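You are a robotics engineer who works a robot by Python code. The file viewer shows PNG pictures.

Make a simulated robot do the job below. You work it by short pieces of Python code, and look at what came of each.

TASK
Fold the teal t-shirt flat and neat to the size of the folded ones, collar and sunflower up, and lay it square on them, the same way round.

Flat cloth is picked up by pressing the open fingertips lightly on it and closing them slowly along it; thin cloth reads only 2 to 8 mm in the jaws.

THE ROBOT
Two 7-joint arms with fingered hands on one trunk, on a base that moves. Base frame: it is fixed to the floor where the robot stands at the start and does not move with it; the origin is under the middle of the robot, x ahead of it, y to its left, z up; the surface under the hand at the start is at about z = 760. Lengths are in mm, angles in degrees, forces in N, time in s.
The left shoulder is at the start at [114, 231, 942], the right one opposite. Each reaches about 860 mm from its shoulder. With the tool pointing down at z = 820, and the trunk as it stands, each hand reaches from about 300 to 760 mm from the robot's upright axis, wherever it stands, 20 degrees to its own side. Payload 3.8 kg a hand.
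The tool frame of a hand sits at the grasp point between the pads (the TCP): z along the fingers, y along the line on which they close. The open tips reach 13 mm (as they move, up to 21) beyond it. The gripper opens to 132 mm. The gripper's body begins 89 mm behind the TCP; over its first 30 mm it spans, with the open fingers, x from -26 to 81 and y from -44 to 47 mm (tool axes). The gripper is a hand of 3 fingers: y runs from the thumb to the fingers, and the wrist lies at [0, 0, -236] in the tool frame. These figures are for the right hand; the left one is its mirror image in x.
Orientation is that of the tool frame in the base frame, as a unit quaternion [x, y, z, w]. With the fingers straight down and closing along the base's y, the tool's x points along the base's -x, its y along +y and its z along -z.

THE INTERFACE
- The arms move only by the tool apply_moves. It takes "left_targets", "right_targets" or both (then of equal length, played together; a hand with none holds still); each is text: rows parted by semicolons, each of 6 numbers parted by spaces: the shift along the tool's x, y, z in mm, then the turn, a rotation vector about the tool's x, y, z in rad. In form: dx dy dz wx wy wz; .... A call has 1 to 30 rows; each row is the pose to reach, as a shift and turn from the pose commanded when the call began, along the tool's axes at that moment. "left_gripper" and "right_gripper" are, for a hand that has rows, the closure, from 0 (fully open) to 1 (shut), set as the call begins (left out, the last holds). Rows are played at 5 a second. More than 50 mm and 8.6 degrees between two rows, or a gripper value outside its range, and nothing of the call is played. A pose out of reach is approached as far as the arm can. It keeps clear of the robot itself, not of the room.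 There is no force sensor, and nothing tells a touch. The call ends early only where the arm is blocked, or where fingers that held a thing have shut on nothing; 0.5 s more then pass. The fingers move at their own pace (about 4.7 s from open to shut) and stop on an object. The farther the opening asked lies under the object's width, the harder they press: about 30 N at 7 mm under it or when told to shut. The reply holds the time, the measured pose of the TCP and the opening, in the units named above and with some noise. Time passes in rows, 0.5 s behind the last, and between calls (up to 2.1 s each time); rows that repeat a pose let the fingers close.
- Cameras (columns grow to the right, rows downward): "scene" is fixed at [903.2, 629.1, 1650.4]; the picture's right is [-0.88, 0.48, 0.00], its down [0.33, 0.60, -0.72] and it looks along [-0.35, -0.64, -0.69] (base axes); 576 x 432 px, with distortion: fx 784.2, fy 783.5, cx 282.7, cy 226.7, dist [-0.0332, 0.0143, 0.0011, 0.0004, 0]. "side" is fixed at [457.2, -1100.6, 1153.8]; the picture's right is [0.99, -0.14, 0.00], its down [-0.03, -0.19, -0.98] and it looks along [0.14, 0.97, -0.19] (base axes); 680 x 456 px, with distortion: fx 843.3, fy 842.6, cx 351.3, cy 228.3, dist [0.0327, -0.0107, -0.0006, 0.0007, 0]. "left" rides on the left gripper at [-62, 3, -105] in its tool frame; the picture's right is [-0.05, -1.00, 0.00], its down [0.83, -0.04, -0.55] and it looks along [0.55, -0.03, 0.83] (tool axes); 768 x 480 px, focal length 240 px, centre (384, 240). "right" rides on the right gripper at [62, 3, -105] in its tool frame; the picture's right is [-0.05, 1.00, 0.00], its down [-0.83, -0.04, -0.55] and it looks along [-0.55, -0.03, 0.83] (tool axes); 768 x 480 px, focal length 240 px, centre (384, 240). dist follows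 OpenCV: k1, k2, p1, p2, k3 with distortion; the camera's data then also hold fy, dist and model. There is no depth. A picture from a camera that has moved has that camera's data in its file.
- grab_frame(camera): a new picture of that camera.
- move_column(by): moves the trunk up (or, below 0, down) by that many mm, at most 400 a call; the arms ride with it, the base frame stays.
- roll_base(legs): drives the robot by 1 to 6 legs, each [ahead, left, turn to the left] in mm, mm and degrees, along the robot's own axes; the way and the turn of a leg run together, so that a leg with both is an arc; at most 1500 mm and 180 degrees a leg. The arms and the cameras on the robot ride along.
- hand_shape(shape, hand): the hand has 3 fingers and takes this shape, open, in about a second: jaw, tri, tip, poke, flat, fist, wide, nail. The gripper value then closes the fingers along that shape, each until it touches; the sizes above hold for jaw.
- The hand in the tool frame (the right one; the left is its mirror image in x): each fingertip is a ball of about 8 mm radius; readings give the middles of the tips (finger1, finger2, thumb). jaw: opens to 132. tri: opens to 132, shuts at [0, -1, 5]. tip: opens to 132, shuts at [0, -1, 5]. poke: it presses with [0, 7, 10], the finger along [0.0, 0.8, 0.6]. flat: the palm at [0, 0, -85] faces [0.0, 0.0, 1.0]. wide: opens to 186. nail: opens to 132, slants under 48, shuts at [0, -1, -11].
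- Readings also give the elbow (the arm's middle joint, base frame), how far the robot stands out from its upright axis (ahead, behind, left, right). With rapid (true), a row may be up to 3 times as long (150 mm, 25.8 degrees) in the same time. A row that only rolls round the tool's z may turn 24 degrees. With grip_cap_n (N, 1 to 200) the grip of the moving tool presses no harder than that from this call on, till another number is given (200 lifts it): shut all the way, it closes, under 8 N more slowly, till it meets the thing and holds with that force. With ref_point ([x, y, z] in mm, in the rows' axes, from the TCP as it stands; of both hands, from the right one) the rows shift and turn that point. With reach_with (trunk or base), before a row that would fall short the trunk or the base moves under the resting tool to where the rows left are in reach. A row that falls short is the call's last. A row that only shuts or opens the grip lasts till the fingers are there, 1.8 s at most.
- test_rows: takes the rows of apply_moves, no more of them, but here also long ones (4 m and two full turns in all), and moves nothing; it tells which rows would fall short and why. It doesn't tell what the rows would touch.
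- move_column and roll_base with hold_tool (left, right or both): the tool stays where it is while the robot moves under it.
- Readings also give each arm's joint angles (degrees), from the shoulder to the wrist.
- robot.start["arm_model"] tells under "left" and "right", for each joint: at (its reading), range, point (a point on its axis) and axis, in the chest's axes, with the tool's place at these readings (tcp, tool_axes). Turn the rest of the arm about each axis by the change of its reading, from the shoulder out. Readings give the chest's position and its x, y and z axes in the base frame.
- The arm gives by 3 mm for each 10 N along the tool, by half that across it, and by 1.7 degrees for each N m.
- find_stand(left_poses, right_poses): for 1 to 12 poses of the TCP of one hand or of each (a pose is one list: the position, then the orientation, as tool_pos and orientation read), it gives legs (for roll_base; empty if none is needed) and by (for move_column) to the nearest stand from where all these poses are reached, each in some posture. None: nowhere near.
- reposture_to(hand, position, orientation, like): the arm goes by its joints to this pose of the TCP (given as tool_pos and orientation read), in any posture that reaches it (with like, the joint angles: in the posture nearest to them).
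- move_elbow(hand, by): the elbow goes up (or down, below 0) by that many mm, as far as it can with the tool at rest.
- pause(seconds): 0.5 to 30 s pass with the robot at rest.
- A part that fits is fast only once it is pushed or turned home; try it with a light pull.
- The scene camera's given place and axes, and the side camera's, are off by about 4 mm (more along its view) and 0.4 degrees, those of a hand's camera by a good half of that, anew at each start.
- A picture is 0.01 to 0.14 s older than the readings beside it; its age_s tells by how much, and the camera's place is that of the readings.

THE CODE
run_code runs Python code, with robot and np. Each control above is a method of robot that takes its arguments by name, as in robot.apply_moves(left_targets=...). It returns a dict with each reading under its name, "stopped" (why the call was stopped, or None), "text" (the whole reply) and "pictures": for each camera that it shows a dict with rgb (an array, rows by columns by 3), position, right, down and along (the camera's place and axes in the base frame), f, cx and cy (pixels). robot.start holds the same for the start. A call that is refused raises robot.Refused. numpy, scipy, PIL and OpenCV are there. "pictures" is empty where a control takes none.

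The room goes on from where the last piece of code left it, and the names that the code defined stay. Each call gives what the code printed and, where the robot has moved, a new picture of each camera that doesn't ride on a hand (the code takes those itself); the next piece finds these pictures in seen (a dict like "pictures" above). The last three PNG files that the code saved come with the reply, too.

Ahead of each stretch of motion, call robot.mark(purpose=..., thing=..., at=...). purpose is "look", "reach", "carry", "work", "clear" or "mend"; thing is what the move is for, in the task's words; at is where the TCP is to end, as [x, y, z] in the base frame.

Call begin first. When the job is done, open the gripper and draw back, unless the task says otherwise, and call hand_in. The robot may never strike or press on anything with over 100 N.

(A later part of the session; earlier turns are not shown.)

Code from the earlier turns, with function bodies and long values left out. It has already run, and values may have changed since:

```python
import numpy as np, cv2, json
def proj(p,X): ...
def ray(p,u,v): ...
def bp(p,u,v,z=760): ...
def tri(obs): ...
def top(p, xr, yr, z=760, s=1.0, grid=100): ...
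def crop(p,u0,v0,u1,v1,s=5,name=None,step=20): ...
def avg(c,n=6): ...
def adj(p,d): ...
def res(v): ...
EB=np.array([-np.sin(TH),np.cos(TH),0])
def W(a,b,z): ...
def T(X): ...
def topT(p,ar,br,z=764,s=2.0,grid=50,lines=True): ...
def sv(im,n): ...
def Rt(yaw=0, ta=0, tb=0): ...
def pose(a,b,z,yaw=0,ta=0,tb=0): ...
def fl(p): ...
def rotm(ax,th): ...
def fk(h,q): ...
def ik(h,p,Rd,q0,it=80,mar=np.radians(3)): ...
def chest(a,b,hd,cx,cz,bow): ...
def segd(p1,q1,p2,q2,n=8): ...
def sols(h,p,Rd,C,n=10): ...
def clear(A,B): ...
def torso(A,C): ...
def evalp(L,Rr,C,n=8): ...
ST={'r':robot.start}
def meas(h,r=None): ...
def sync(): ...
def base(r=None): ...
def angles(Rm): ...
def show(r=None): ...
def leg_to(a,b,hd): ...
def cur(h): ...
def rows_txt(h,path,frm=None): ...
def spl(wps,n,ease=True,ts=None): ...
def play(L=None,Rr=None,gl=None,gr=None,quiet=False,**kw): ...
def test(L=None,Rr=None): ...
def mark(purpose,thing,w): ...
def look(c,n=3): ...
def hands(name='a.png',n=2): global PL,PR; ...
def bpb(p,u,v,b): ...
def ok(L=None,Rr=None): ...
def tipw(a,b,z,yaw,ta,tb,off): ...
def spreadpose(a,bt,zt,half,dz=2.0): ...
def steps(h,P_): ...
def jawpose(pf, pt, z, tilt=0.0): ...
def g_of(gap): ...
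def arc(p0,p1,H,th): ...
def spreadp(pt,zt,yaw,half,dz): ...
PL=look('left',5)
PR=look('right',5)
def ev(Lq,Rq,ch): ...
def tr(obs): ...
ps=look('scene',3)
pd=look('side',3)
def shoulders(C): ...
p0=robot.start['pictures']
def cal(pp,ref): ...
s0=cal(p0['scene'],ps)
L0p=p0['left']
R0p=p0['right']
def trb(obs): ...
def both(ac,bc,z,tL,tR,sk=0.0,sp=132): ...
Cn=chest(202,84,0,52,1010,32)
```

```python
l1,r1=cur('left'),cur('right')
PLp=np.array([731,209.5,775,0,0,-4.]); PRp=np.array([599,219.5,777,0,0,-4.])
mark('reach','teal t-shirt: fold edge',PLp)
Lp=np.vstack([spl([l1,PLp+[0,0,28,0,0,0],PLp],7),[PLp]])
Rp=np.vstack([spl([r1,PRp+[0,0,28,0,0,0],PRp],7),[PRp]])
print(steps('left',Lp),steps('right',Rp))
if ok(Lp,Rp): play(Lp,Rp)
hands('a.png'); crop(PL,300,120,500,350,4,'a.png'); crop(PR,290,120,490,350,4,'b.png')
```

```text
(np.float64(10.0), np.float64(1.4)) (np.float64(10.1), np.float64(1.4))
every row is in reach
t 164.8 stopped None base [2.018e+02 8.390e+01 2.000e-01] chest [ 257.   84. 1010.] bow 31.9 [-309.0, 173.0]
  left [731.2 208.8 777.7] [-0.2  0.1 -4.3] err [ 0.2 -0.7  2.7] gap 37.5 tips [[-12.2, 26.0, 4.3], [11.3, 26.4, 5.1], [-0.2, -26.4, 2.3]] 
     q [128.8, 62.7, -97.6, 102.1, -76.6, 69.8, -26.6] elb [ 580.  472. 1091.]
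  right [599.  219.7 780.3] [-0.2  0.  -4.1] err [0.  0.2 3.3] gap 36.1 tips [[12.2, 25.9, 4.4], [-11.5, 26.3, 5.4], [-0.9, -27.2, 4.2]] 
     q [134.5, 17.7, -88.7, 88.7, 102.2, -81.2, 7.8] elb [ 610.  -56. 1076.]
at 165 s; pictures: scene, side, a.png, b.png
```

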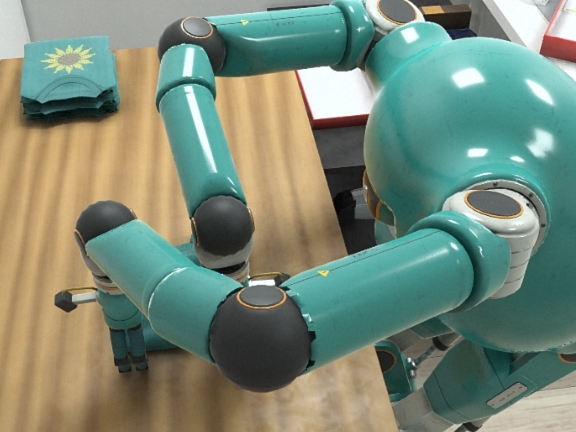

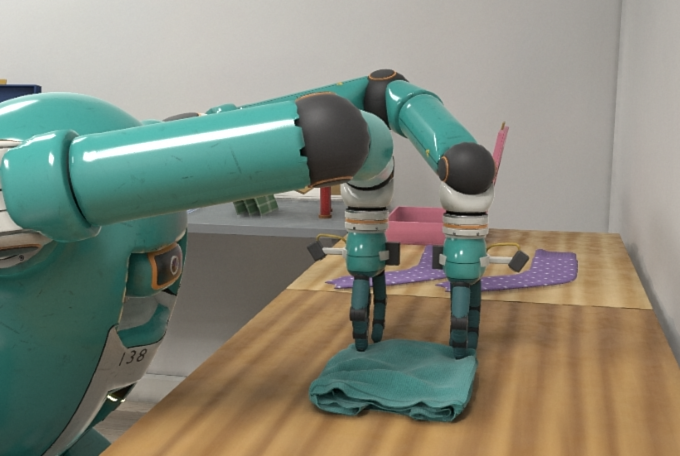

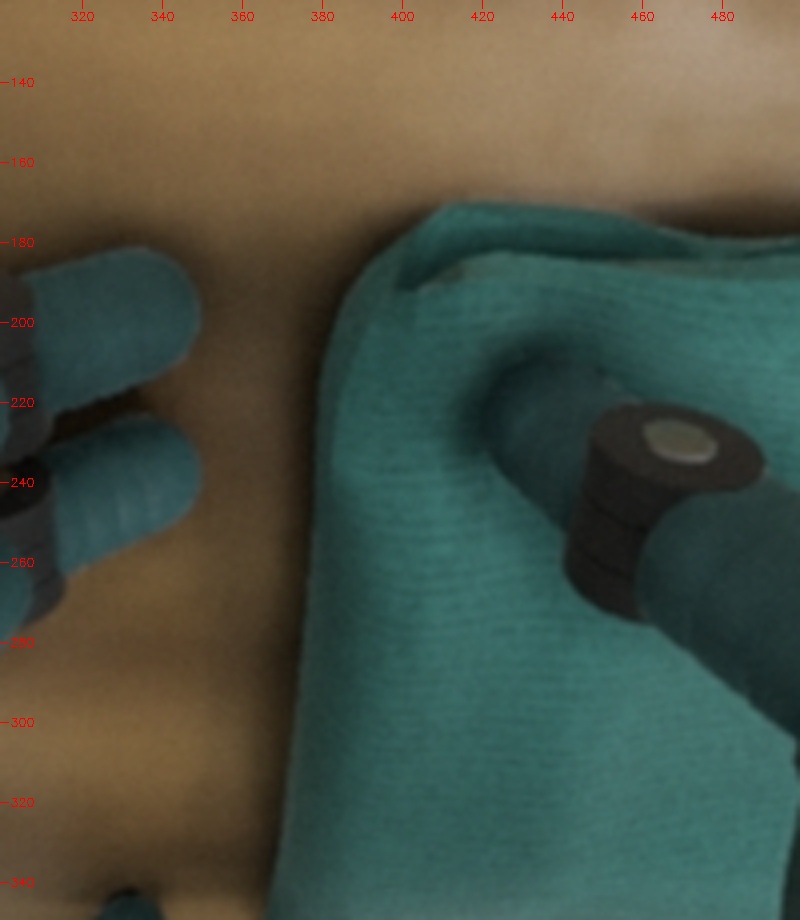

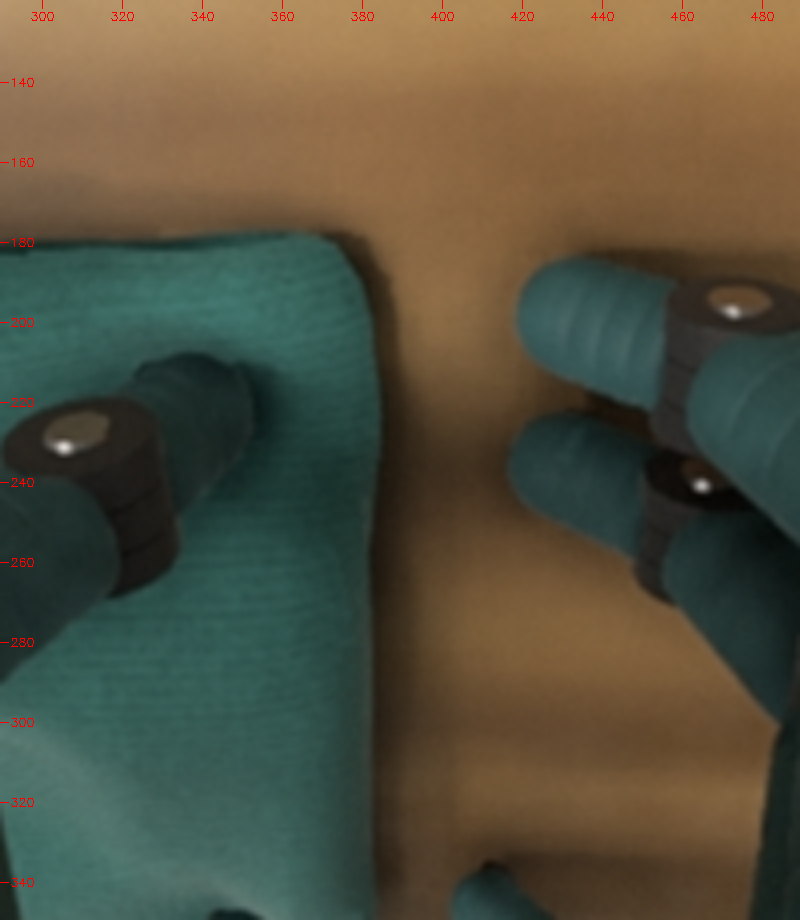

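```python
l1,r1=cur('left'),cur('right')
dl=np.array([0,-14,0,0,0,0.])
Lp=np.array([l1+dl*min(1,(i+1)/6) for i in range(9)])
Rp=np.array([r1+dl*min(1,(i+1)/6) for i in range(9)])
if ok(Lp,Rp): play(Lp,Rp,gl=1.0,gr=1.0)
hands('a.png'); crop(PL,300,120,500,350,4,'a.png'); crop(PR,290,120,490,350,4,'b.png')
pd=look('side',3); crop(pd,290,290,510,430,5,'d.png')
```

```text
every row is in reach
t 167.1 stopped None base [2.018e+02 8.390e+01 2.000e-01] chest [ 257.   84. 1010.] bow 31.9 [-309.0, 173.0]
  left [730.8 195.6 778.9] [-0.   0.1 -4.3] err [-0.2  0.1  3.9] gap 0.7 tips [[-11.8, 5.1, 7.4], [11.7, 5.5, 7.4], [-0.3, -16.9, 3.8]] 
     q [129.0, 60.7, -97.1, 101.4, -76.5, 70.1, -25.3] elb [ 585.  462. 1090.]
  right [599.4 207.  781. ] [-0.2  0.1 -3.9] err [0.4 1.5 4. ] gap 3.2 tips [[12.5, 1.2, 4.2], [-12.3, 0.3, 3.0], [0.2, -10.7, 2.3]] 
     q [134.2, 20.2, -88.7, 91.9, 101.7, -80.9, 8.5] elb [ 614.  -70. 1078.]
at 168 s; pictures: scene, side, a.png, b.png, d.png
```

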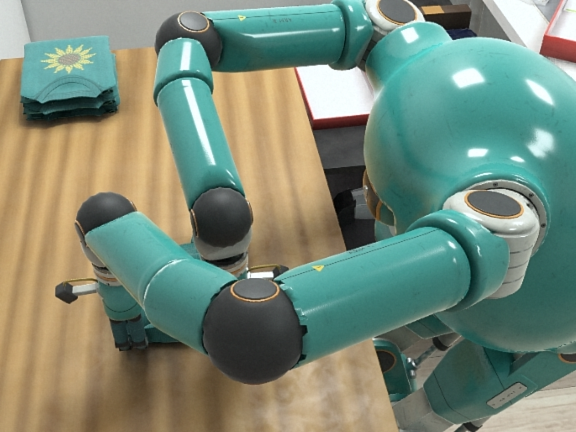

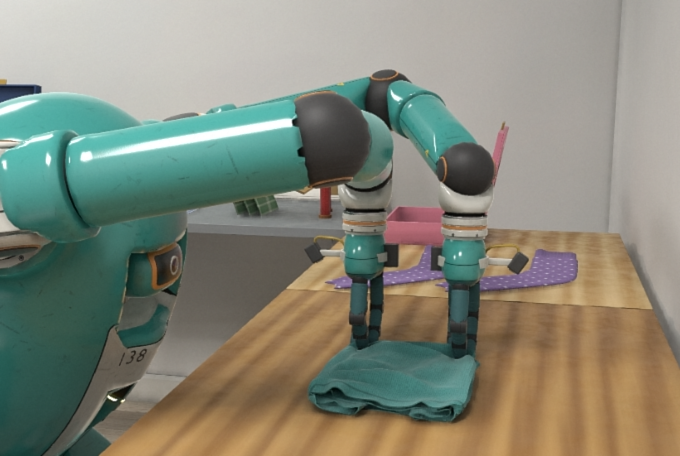

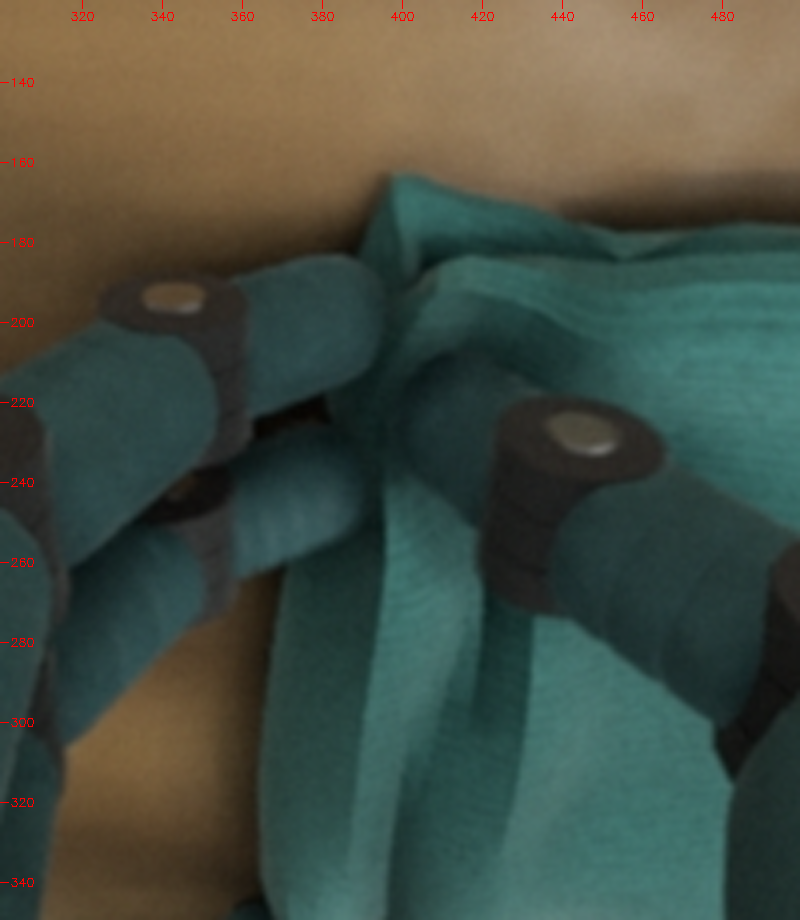

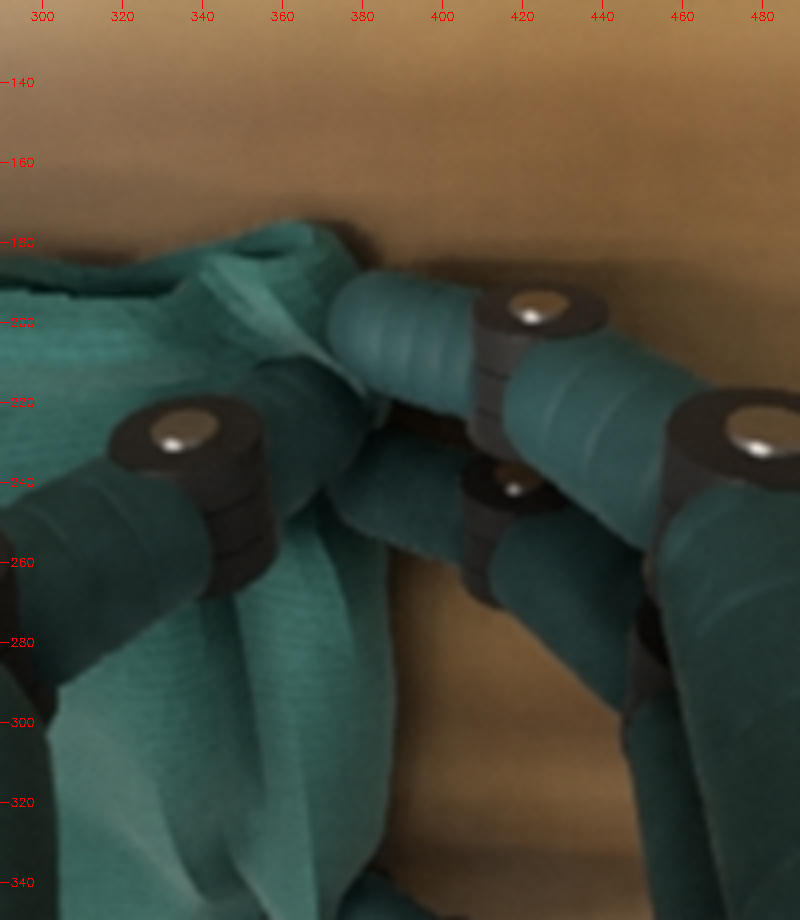

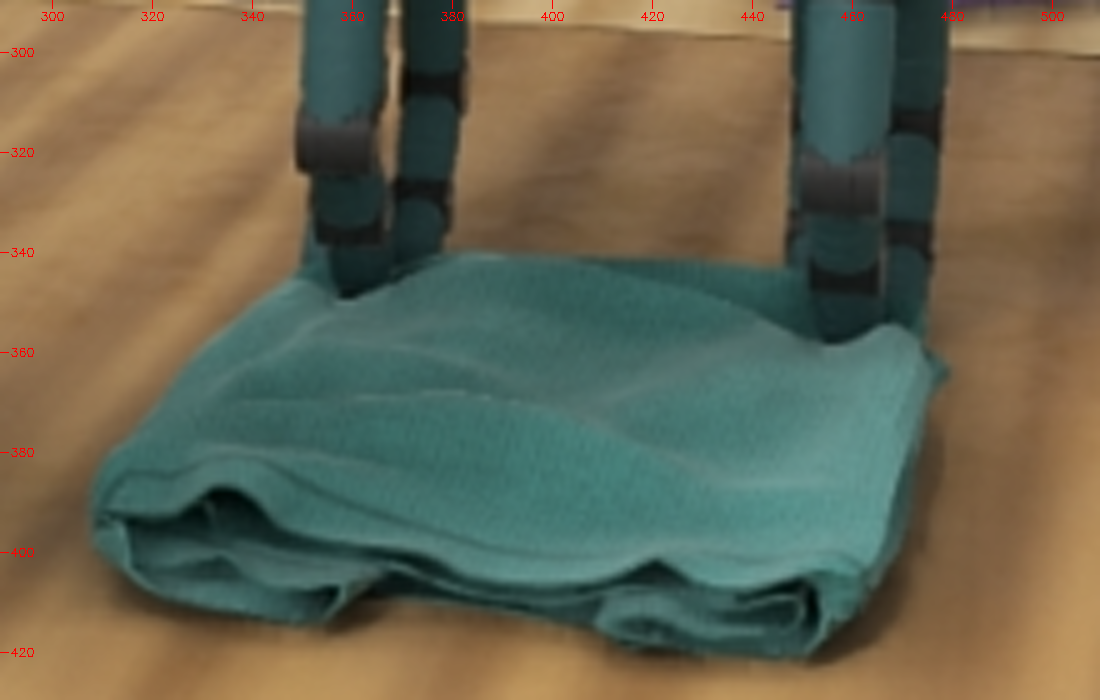

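```python
l1,r1=cur('left').copy(),cur('right').copy()
LG,RG=l1.copy(),r1.copy()
mark('carry','teal t-shirt: turn over and lay on the folded ones',[921,-551,835])
def arcp(th):
    t=np.radians(th); f_=th/90
    Lq=LG.copy(); Rq=RG.copy()
    rad=196
    for q,g in ((Lq,LG),(Rq,RG)):
        q[1]=g[1]-rad*(1-np.cos(t)); q[2]=g[2]+3*min(1,th/5)+rad*np.sin(t)
    Lq[4]=8*f_; Lq[5]=-4-10*f_; Rq[4]=12*f_; Rq[5]=-4-3*f_
    Rq[1]-=8*f_
    return Lq,Rq
ths=[1.5,4,8,13,19,25,31,36,40,42]
Lp=np.array([arcp(t)[0] for t in ths]); Rp=np.array([arcp(t)[1] for t in ths])
print(steps('left',Lp),steps('right',Rp))
if ok(Lp,Rp): play(Lp,Rp)
hands('a.png')
pd=look('side',3); crop(pd,290,230,510,430,4,'d.png')
ps=look('scene',3); crop(ps,80,205,280,375,5,'s.png')
```

```text
(np.float64(20.5), np.float64(0.9)) (np.float64(20.8), np.float64(0.8))
every row is in reach
t 170.0 stopped None base [2.018e+02 8.390e+01 2.000e-01] chest [ 257.   84. 1010.] bow 32.0 [-309.0, 173.0]
  left [731.2 145.  909.5] [ 0.   3.6 -8.7] err [ 0.2 -0.1  0.4] gap 1.8 tips [[-11.4, 1.5, 6.2], [11.9, 1.5, 4.0], [-0.3, -13.9, 3.3]] 
     q [140.5, 59.5, -90.1, 98.4, -67.6, 77.8, -23.0] elb [ 574.  445. 1146.]
  right [599.  151.3 910.9] [-0.1  5.6 -5.4] err [-0.  -0.1 -0.2] gap 2.8 tips [[12.5, 1.2, 4.2], [-11.5, -2.0, 3.0], [0.0, -10.2, 1.5]] 
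     q [145.6, 32.7, -81.3, 101.5, 109.9, -91.0, 9.2] elb [ 596. -124. 1160.]
at 170 s; pictures: scene, side, a.png, d.png, s.png
```

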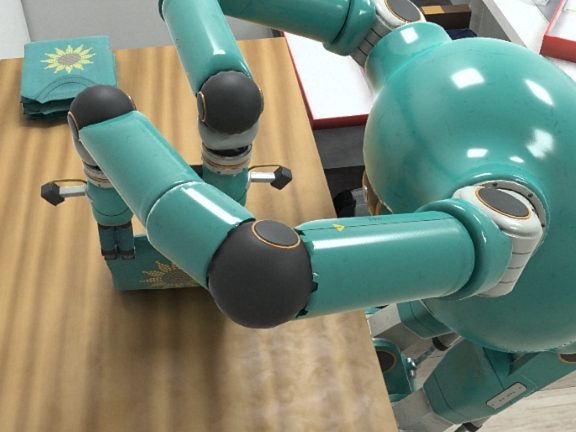

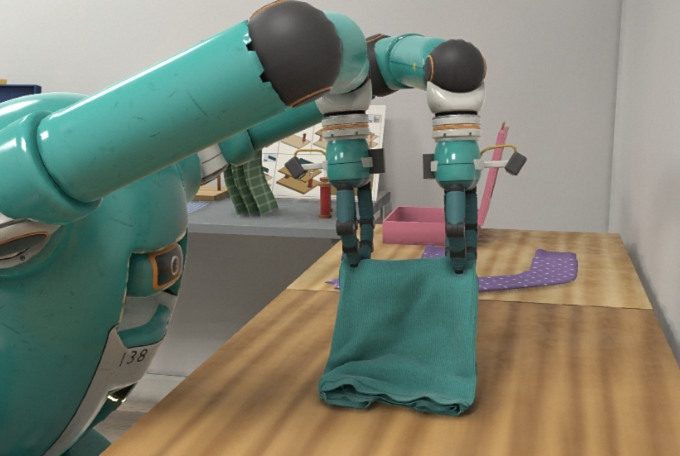

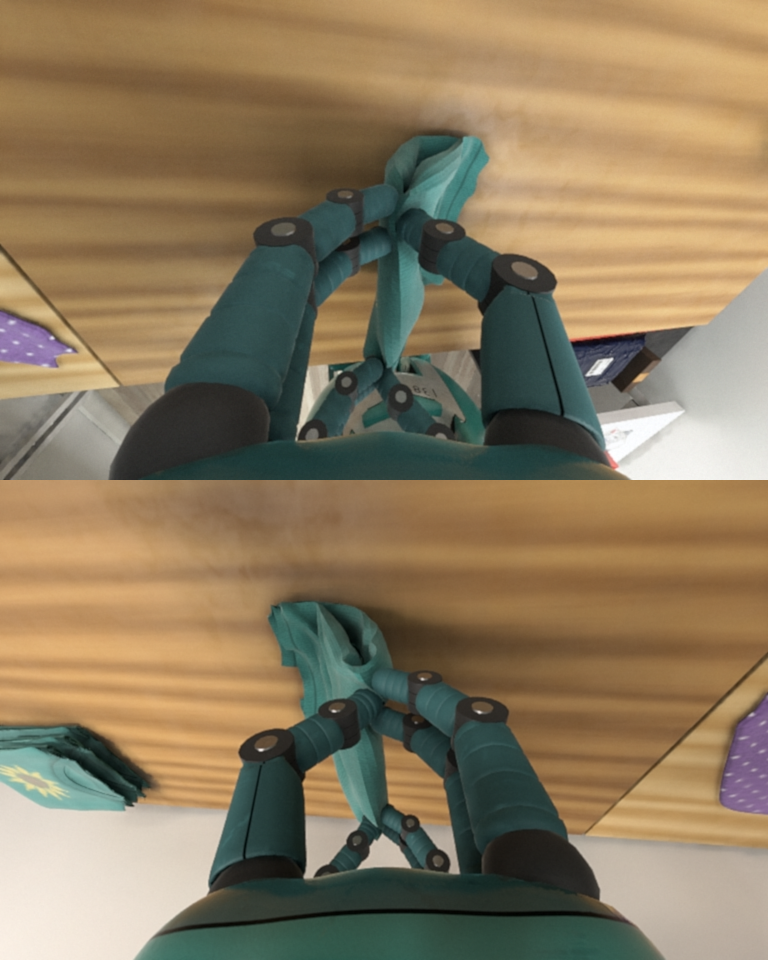

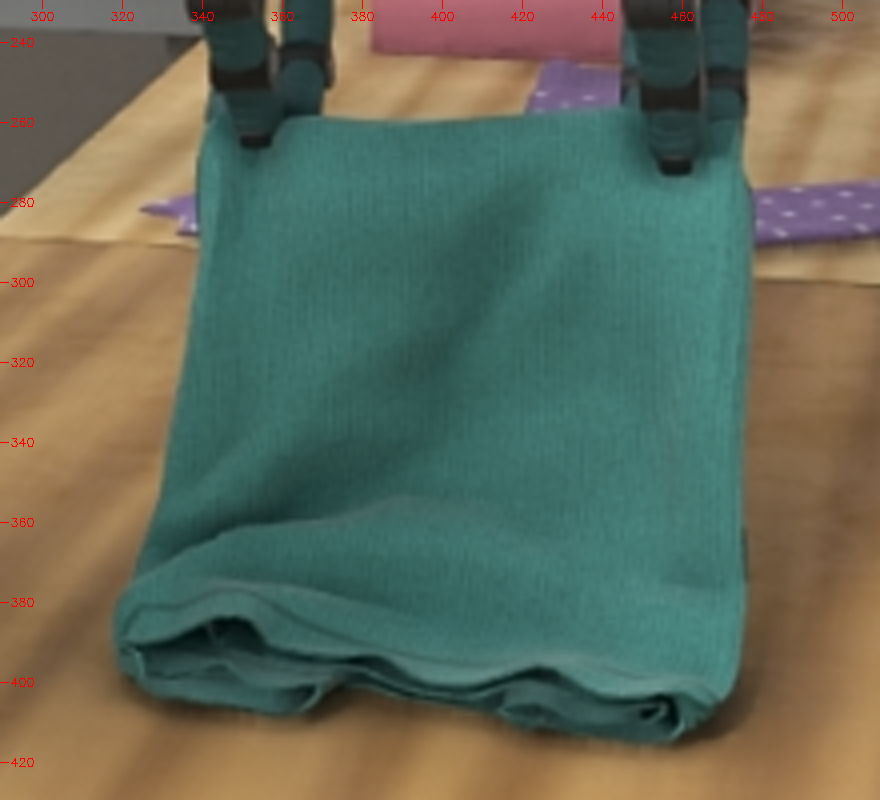

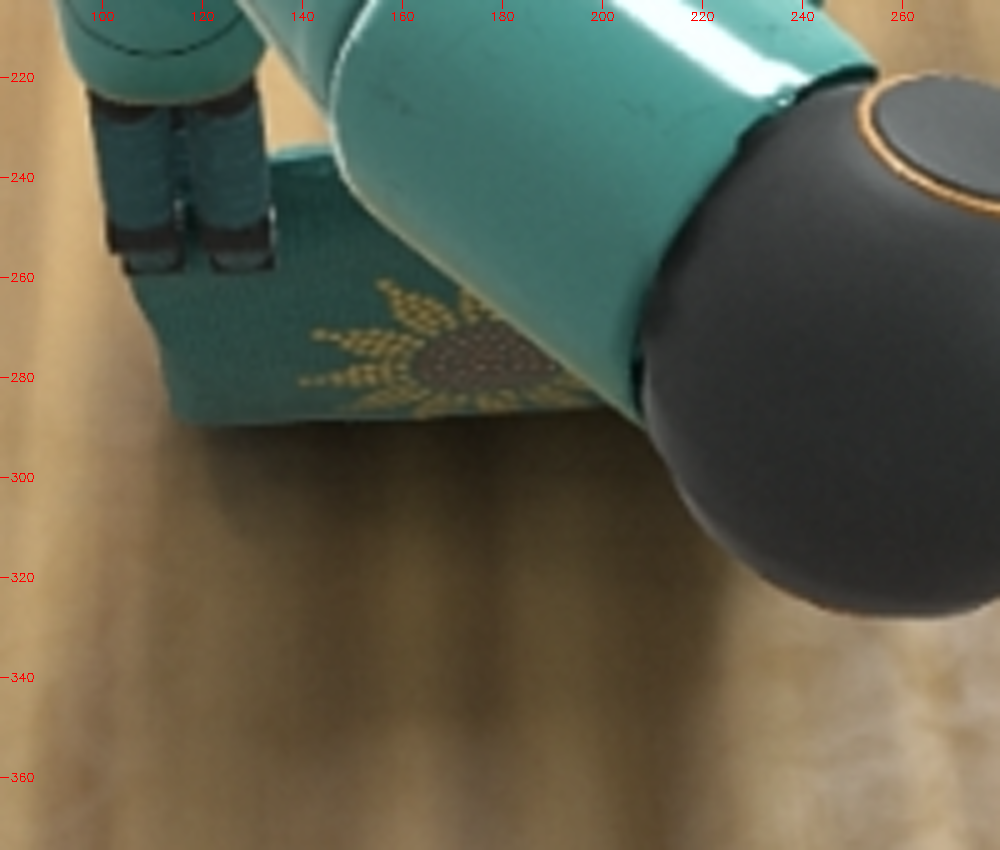

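```python
crop(pd,325,225,395,295,12,'d.png',step=10)
crop(PR,320,130,440,290,6,'b.png',step=20)
crop(PL,330,300,440,420,8,'a.png',step=20)
```

```text
at 170 s; pictures: d.png, b.png, a.png
```

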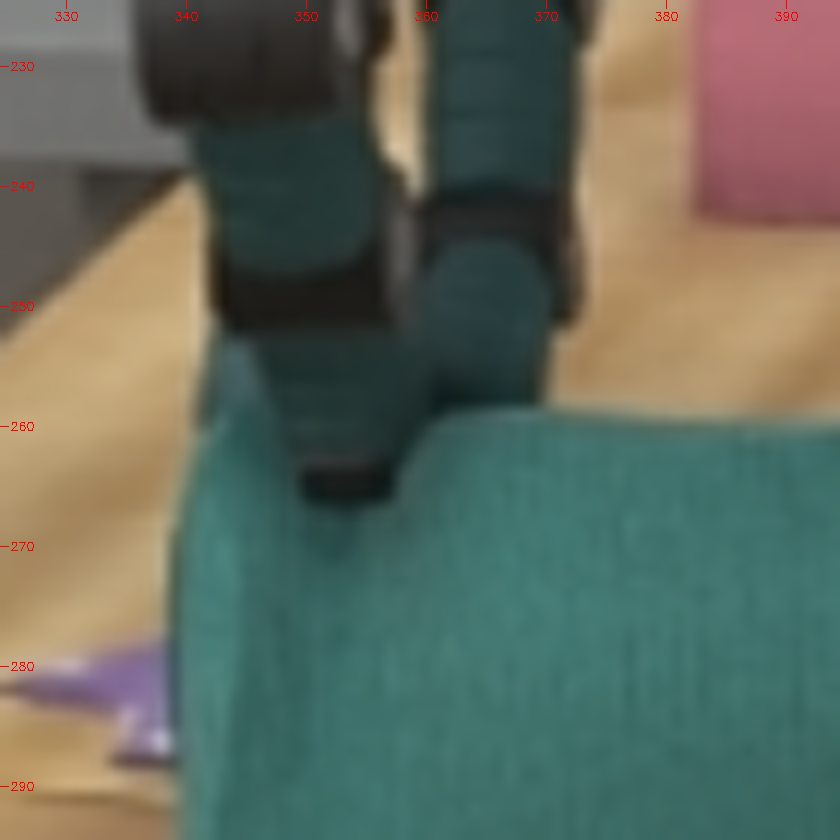

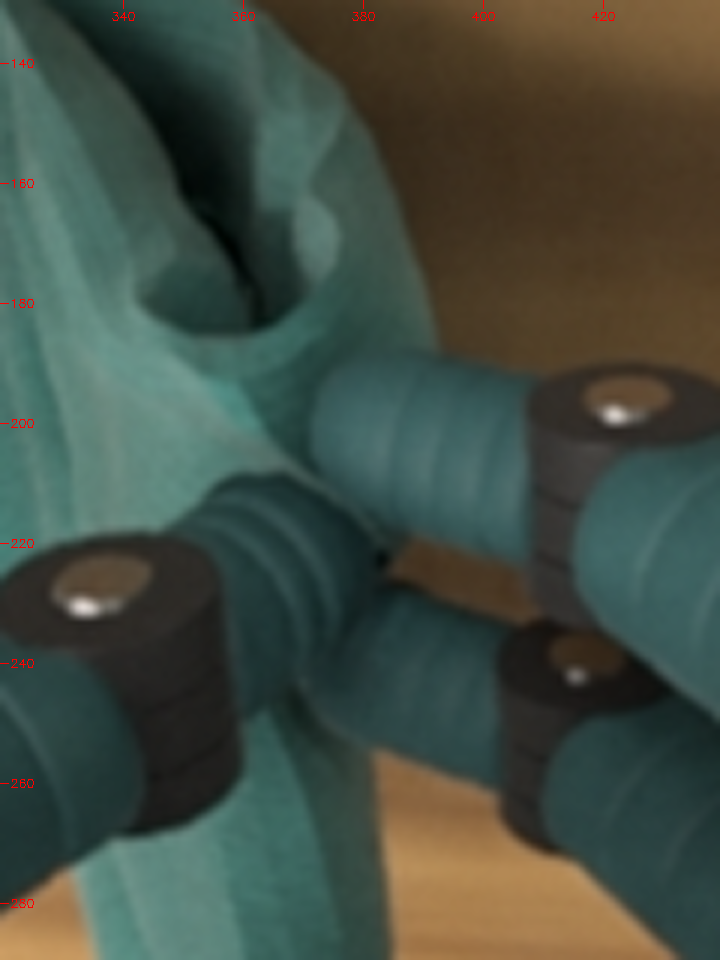

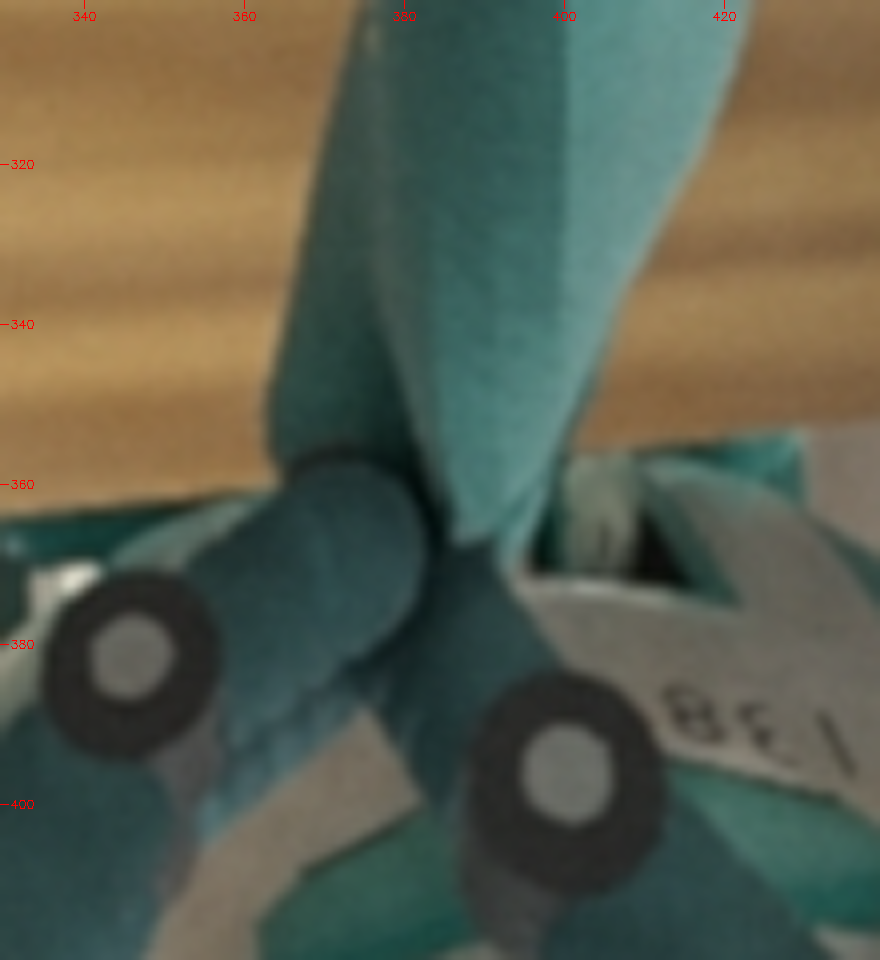

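```python
l1,r1=cur('left').copy(),cur('right').copy()
Lp=spl([l1,[731,112,950,0,6,-11],[732,80,984,0,9,-13],[736,45,1010,0,11,-15],[746,-10,1021,0,14,-17],[756,-66,1022,0,16,-18]],16)
Rp=spl([r1,[599,117,951,0,9,-6],[600,84,985,0,13,-7],[604,48,1011,0,17,-8],[614,-9,1022,0,21,-8],[624,-68,1023,0,24,-8]],16)
print(steps('left',Lp),steps('right',Rp))
if ok(Lp,Rp): play(Lp,Rp)
hands('a.png')
pd=look('side',3); crop(pd,280,130,540,430,3,'d.png')
ps=look('scene',3); crop(ps,40,80,280,300,4,'s.png')
```

```text
(np.float64(21.1), np.float64(1.5)) (np.float64(20.5), np.float64(1.9))
every row is in reach
t 173.9 stopped None base [2.018e+02 8.390e+01 2.000e-01] chest [ 258.   84. 1010.] bow 32.0 [-309.0, 173.0]
  left [ 756.   -66.1 1022.1] [ -0.   16.  -17.9] err [ 0.  -0.1  0.1] gap 1.8 tips [[-11.4, 1.5, 6.2], [11.9, 1.5, 4.0], [-0.3, -13.9, 3.3]] 
     q [151.4, 30.9, -84.2, 70.1, -70.5, 75.4, -16.5] elb [ 580.  278. 1186.]
  right [ 624.3  -67.4 1022.5] [ 0.2 24.  -8. ] err [ 0.3  0.6 -0.5] gap 2.5 tips [[12.5, 1.2, 4.2], [-11.5, -2.0, 3.0], [0.0, -10.2, 1.5]] 
     q [152.8, 72.8, -74.9, 127.4, 107.1, -102.2, -3.2] elb [ 510. -331. 1193.]
at 175 s; pictures: scene, side, a.png, d.png, s.png
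```

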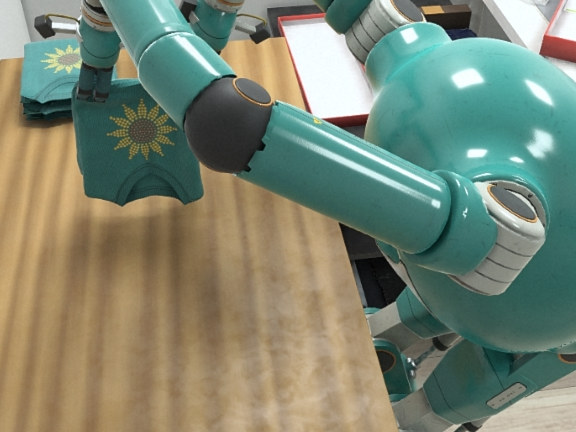

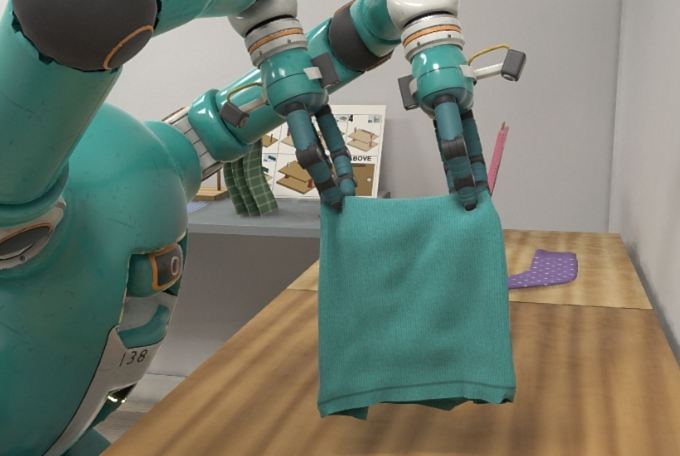

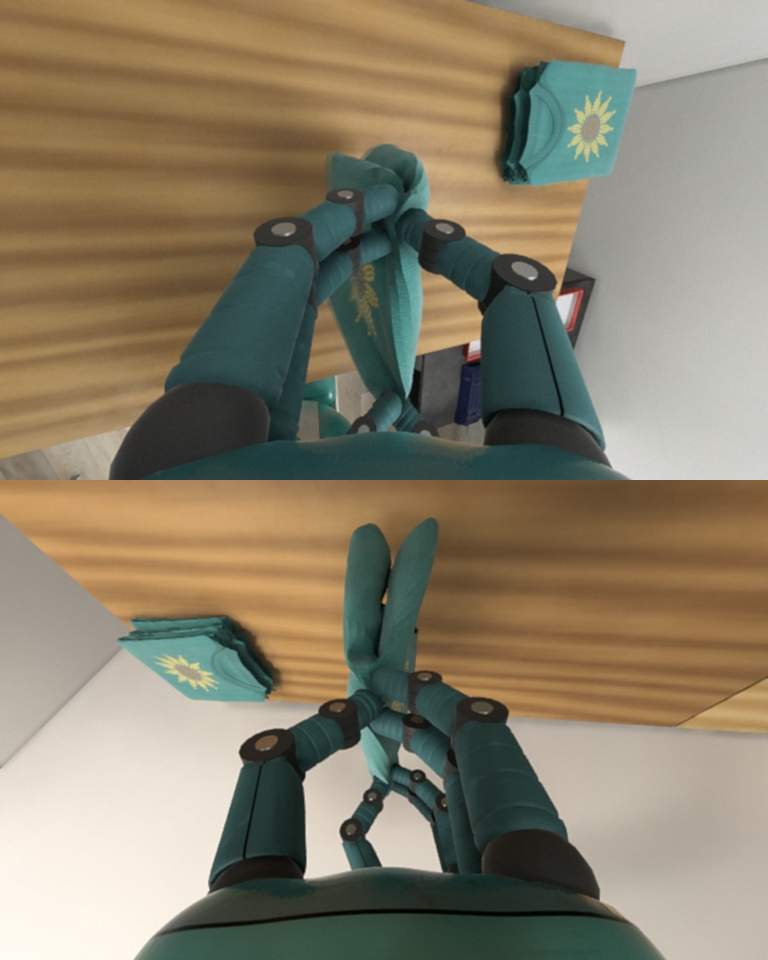

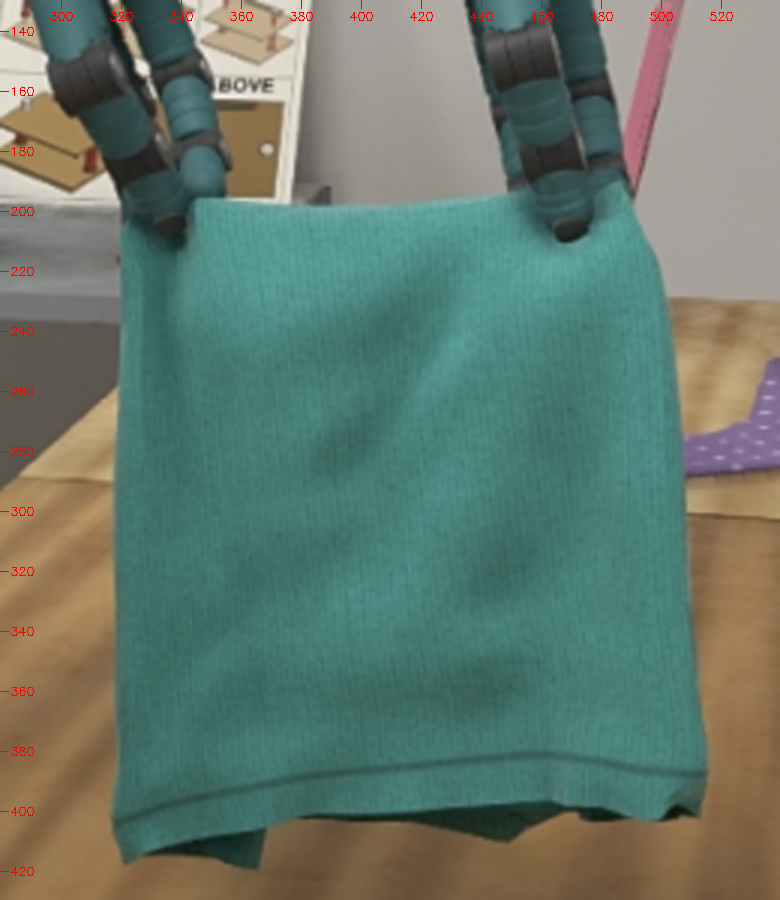

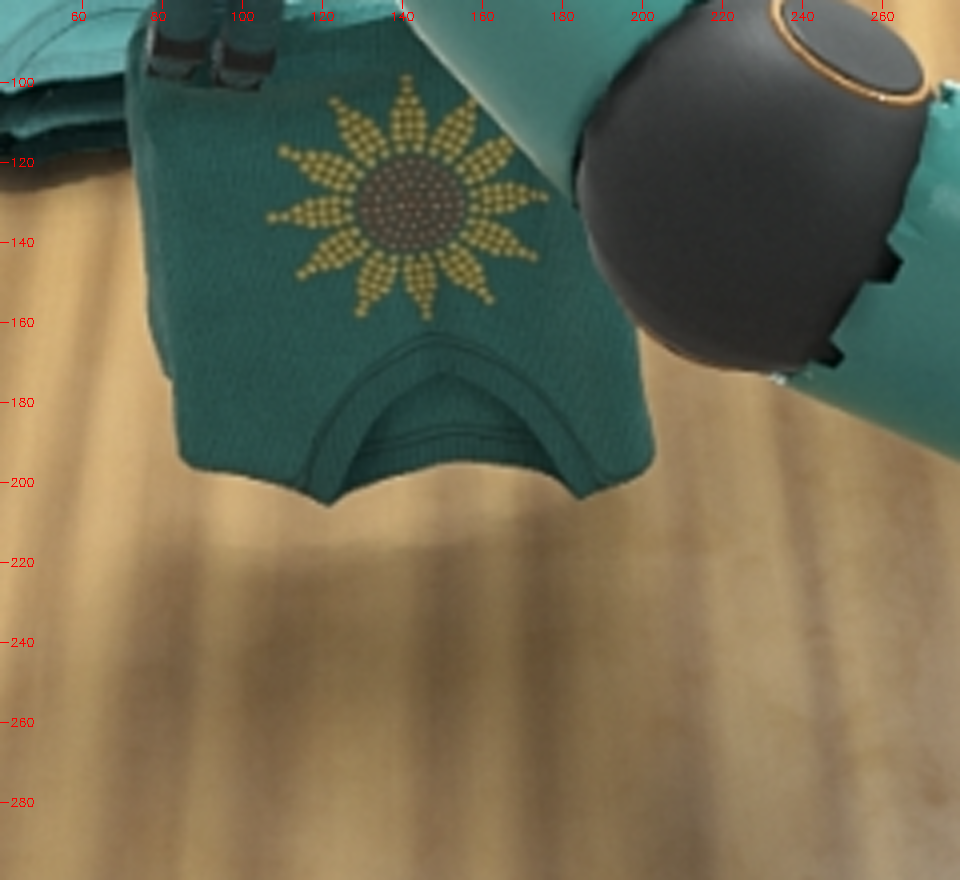

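```python
print('far neck tip',tr([(ps,121.3,206),(pd,449,410)]))
print('near shoulder',tr([(ps,202,196),(PR,434,38)]))
print('near hem corner',tr([(pd,319,412),(PR,368,44)]))
def onb(p,uu,vv,bb):
    o=ray(p,uu,vv); d_=o[1] if isinstance(o,tuple) else o
    P_=np.array(p['position']); tt=(bb-P_@EB)/(d_@EB); return np.round(T(P_+tt*d_))
for nm,uu,vv in (('hem near',318,406),('flap',366,419),('hem mid',420,400),('hem far',514,401),('top mid',405,198),('thumbR',336,208),('thumbL',469,210)):
    print(nm,onb(pd,uu,vv,-85 if 'hem' in nm or 'flap' in nm else -70))
for nm,uu,vv in (('far sh',85,195),('far tip',121.3,206),('near tip',185,204),('near sh',202,196),('flower',142,131)):
    print(nm,onb(ps,uu,vv,-48),onb(ps,uu,vv,-58))
crop(PL,485,45,650,200,6,'a.png',step=10); crop(PR,105,125,290,235,6,'b.png',step=10)
crop(s0,10,25,130,130,8,'s.png',step=10)
```

```text
far neck tip (array([743.1, -54.6, 800.1]), array([[ 1.1, -0.2],
       [ 1.7,  0. ]]))
near shoulder (array([615.1, -44. , 813.9]), array([[-0.3, -0.1],
       [ 0.2, -0.7]]))
near hem corner (array([ 618.4, -107.5,  809.4]), array([[ 1. , -0.3],
       [-0.5, -1.3]]))
hem near [611. -85. 805.]
flap [661. -85. 796.]
hem mid [715. -85. 821.]
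hem far [807. -85. 828.]
top mid [ 696.  -70. 1021.]
thumbR [ 627.  -70. 1009.]
thumbL [ 758.  -70. 1012.]
far sh [796. -48. 836.] [798. -58. 828.]
far tip [744. -48. 806.] [745. -58. 797.]
near tip [643. -48. 797.] [643. -58. 788.]
near sh [615. -48. 810.] [614. -58. 801.]
flower [693. -48. 949.] [694. -58. 942.]
at 175 s; pictures: a.png, b.png, s.png
```

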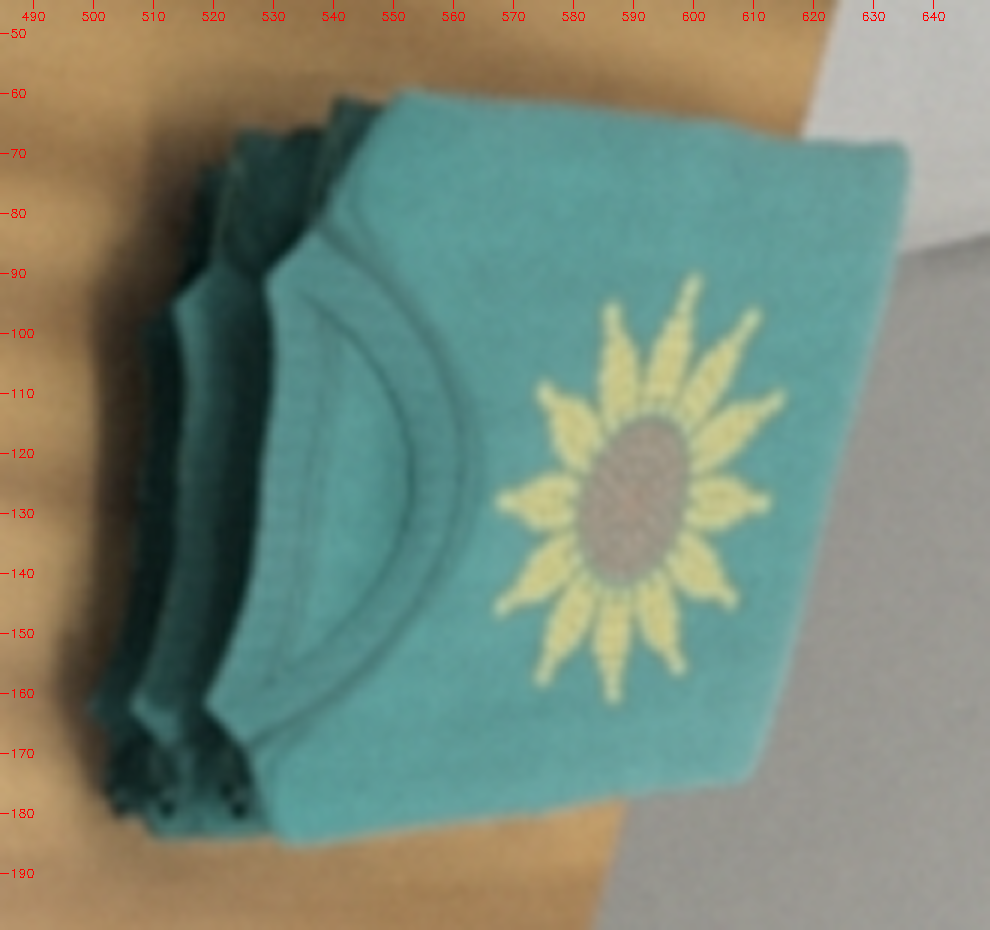

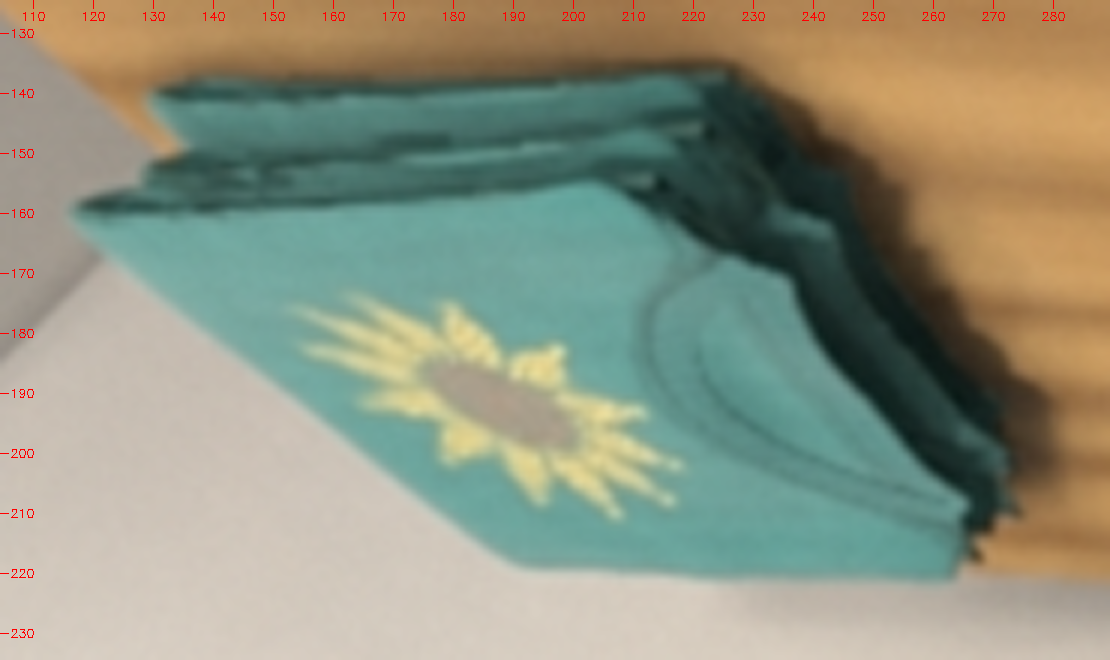

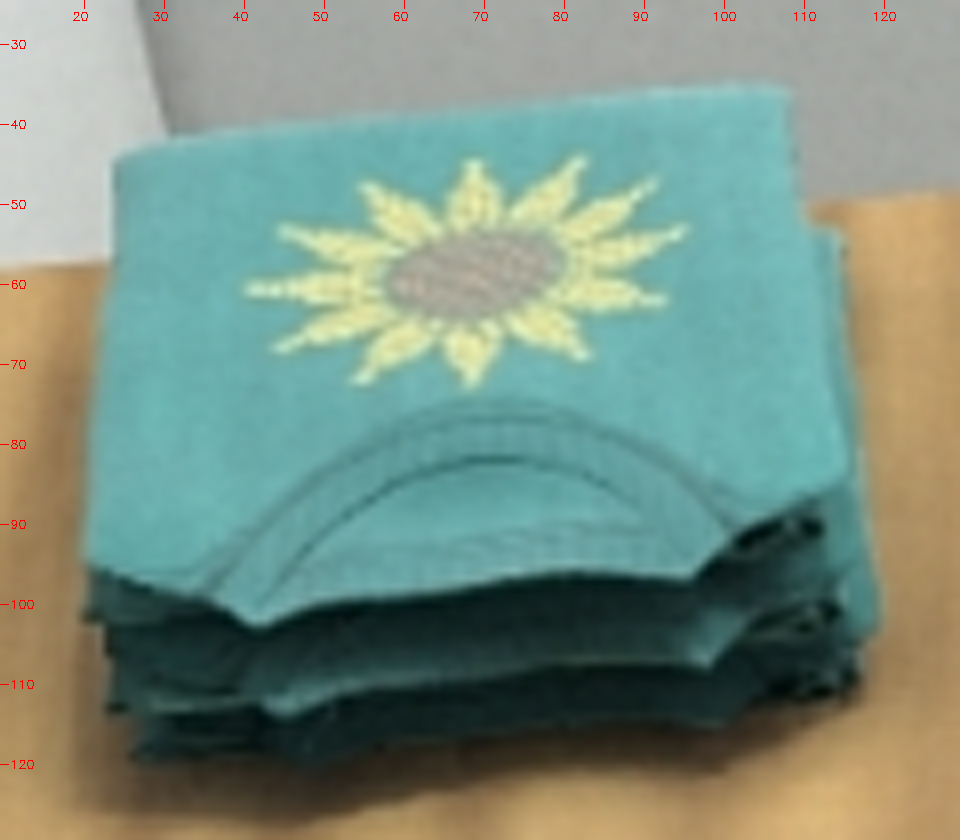

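```python
pts={'far tip':[(42,102.7),(529,91),(266,208)],'near tip':[(96,97),(518.5,162),(236,171)],'far sh':[(20.5,94),(552,59.5),(263,221)],'near sh':[(115,85),(531,185),(204,155)],
'far fold':[(24,44),(635.5,68.5),(190,219)],'near fold':[(108,35.5),(609,174),(116,159)],'flower':[(69,58.5),(590,128),(188,192)]}
STK={}
for k_,v_ in pts.items():
    o=tri([(s0,*v_[0]),(PL,*v_[1]),(PR,*v_[2])]); STK[k_]=T(o[0]); print(k_,np.round(T(o[0]),1),np.round(o[1],1).ravel())
    print('    L@813',np.round(T(bp(PL,*v_[1],813))[:2]),'R@813',np.round(T(bp(PR,*v_[2],813))[:2]),'S@813',np.round(T(bp(s0,*v_[0],813))[:2]))
```

```text
far tip [ 891.7 -362.7  805.6] [ 0.  -0.6 -3.7 -0.  -1.9  0.8]
    L@813 [ 890. -362.] R@813 [ 879. -349.] S@813 [ 889. -349.]
near tip [ 790.5 -363.6  807.6] [ 0.5 -0.9 -3.3 -0.9 -2.1  0.8]
    L@813 [ 789. -365.] R@813 [ 784. -353.] S@813 [ 790. -353.]
far sh [ 932.8 -389.7  810.9] [-0.1 -0.5 -4.4  0.6 -2.   1. ]
    L@813 [ 934. -396.] R@813 [ 925. -380.] S@813 [ 932. -385.]
near sh [ 754.1 -392.9  812.6] [ 0.7 -1.4 -3.6 -1.3 -2.2  0.9]
    L@813 [ 752. -401.] R@813 [ 752. -387.] S@813 [ 755. -388.]
far fold [ 943.1 -580.6  808.9] [ 0.3 -1.3 -4.9  0.  -1.7  1. ]
    L@813 [ 942. -586.] R@813 [ 933. -565.] S@813 [ 942. -568.]
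near fold [ 770.2 -581.1  811.3] [ 0.7 -0.7 -5.5 -0.9 -4.1  2.4]
    L@813 [ 769. -595.] R@813 [ 763. -564.] S@813 [ 771. -576.]
flower [ 847.  -503.5  810.9] [ 0.4 -0.7 -4.3 -0.5 -2.4  1.3]
    L@813 [ 846. -511.] R@813 [ 840. -491.] S@813 [ 847. -497.]
at 175 s; pictures: none, as the robot has not moved
```

```python
lg=leg_to(222,-62,-50); print(lg)
# path check of the arc
A_,B_,tn=lg; tn=np.radians(tn)
for f_ in (0.25,0.5,0.75,1):
    x_=(A_*np.sin(tn*f_)+B_*(np.cos(tn*f_)-1))/tn; y_=(A_*(1-np.cos(tn*f_))+B_*np.sin(tn*f_))/tn
    print(f_,round(202+x_),round(84+y_))
```

```text
[82.3, -127.8, -50.2]
0.25 219 50
0.5 228 13
0.75 229 -25
1 222 -62
at 175 s; pictures: none, as the robot has not moved
```

```python
lh,rh=cur('left').copy(),cur('right').copy()
r=robot.roll_base(legs=[lg],hold_tool='both'); ST['r']=r; show(); sync()
print(r['text'][:300]); print([l for l in r['text'].split('\n') if 'stands' in l])
hands('a.png')
pd=look('side',3); crop(pd,280,130,540,430,3,'d.png')
```

```text
t 182.6 stopped None base [225.2 -61.1 -49.6] chest [ 260. -102. 1010.] bow 32.0 [-309.0, 173.0]
  left [ 757.8  -61.6 1021.6] [  0.5  16.1 -17.8] err [ 1.8  4.4 -0.4] gap 1.6 tips [[-11.4, 1.5, 6.2], [11.9, 1.5, 4.0], [-0.3, -13.9, 3.3]] 
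     q [163.4, 129.7, -82.0, 131.2, -70.4, 108.2, -2.3] elb [ 693.  241. 1049.]
  right [ 625.5  -64.3 1022.8] [ 0.7 24.1 -7.7] err [ 1.5  3.7 -0.2] gap 2.3 tips [[12.5, 1.2, 4.2], [-11.5, -2.0, 3.0], [0.0, -10.2, 1.5]] 
     q [167.1, 0.7, -67.4, 74.5, 100.7, -88.1, -26.3] elb [ 379. -290. 1210.]
clock: 182.6
left_tool_pos: [687.7, -324.3, 1021.6]
left_orientation: [0.171, 0.963, -0.177, 0.109]
left_finger_gap: 1.6
left_shape: jaw
left_fingertips: [[-11.4, 1.5, 6.2], [11.9, 1.5, 4.0], [-0.3, -13.9, 3.3]]
left_joint angles: [163.4, 129.7, -82.0, 131.2, -70.4, 108.2, -2.3]
left_elbow: [734.0, 
['stands out: [380.0, 290.0, 620.0, 310.0]']
at 183 s; pictures: scene, side, a.png, d.png
```

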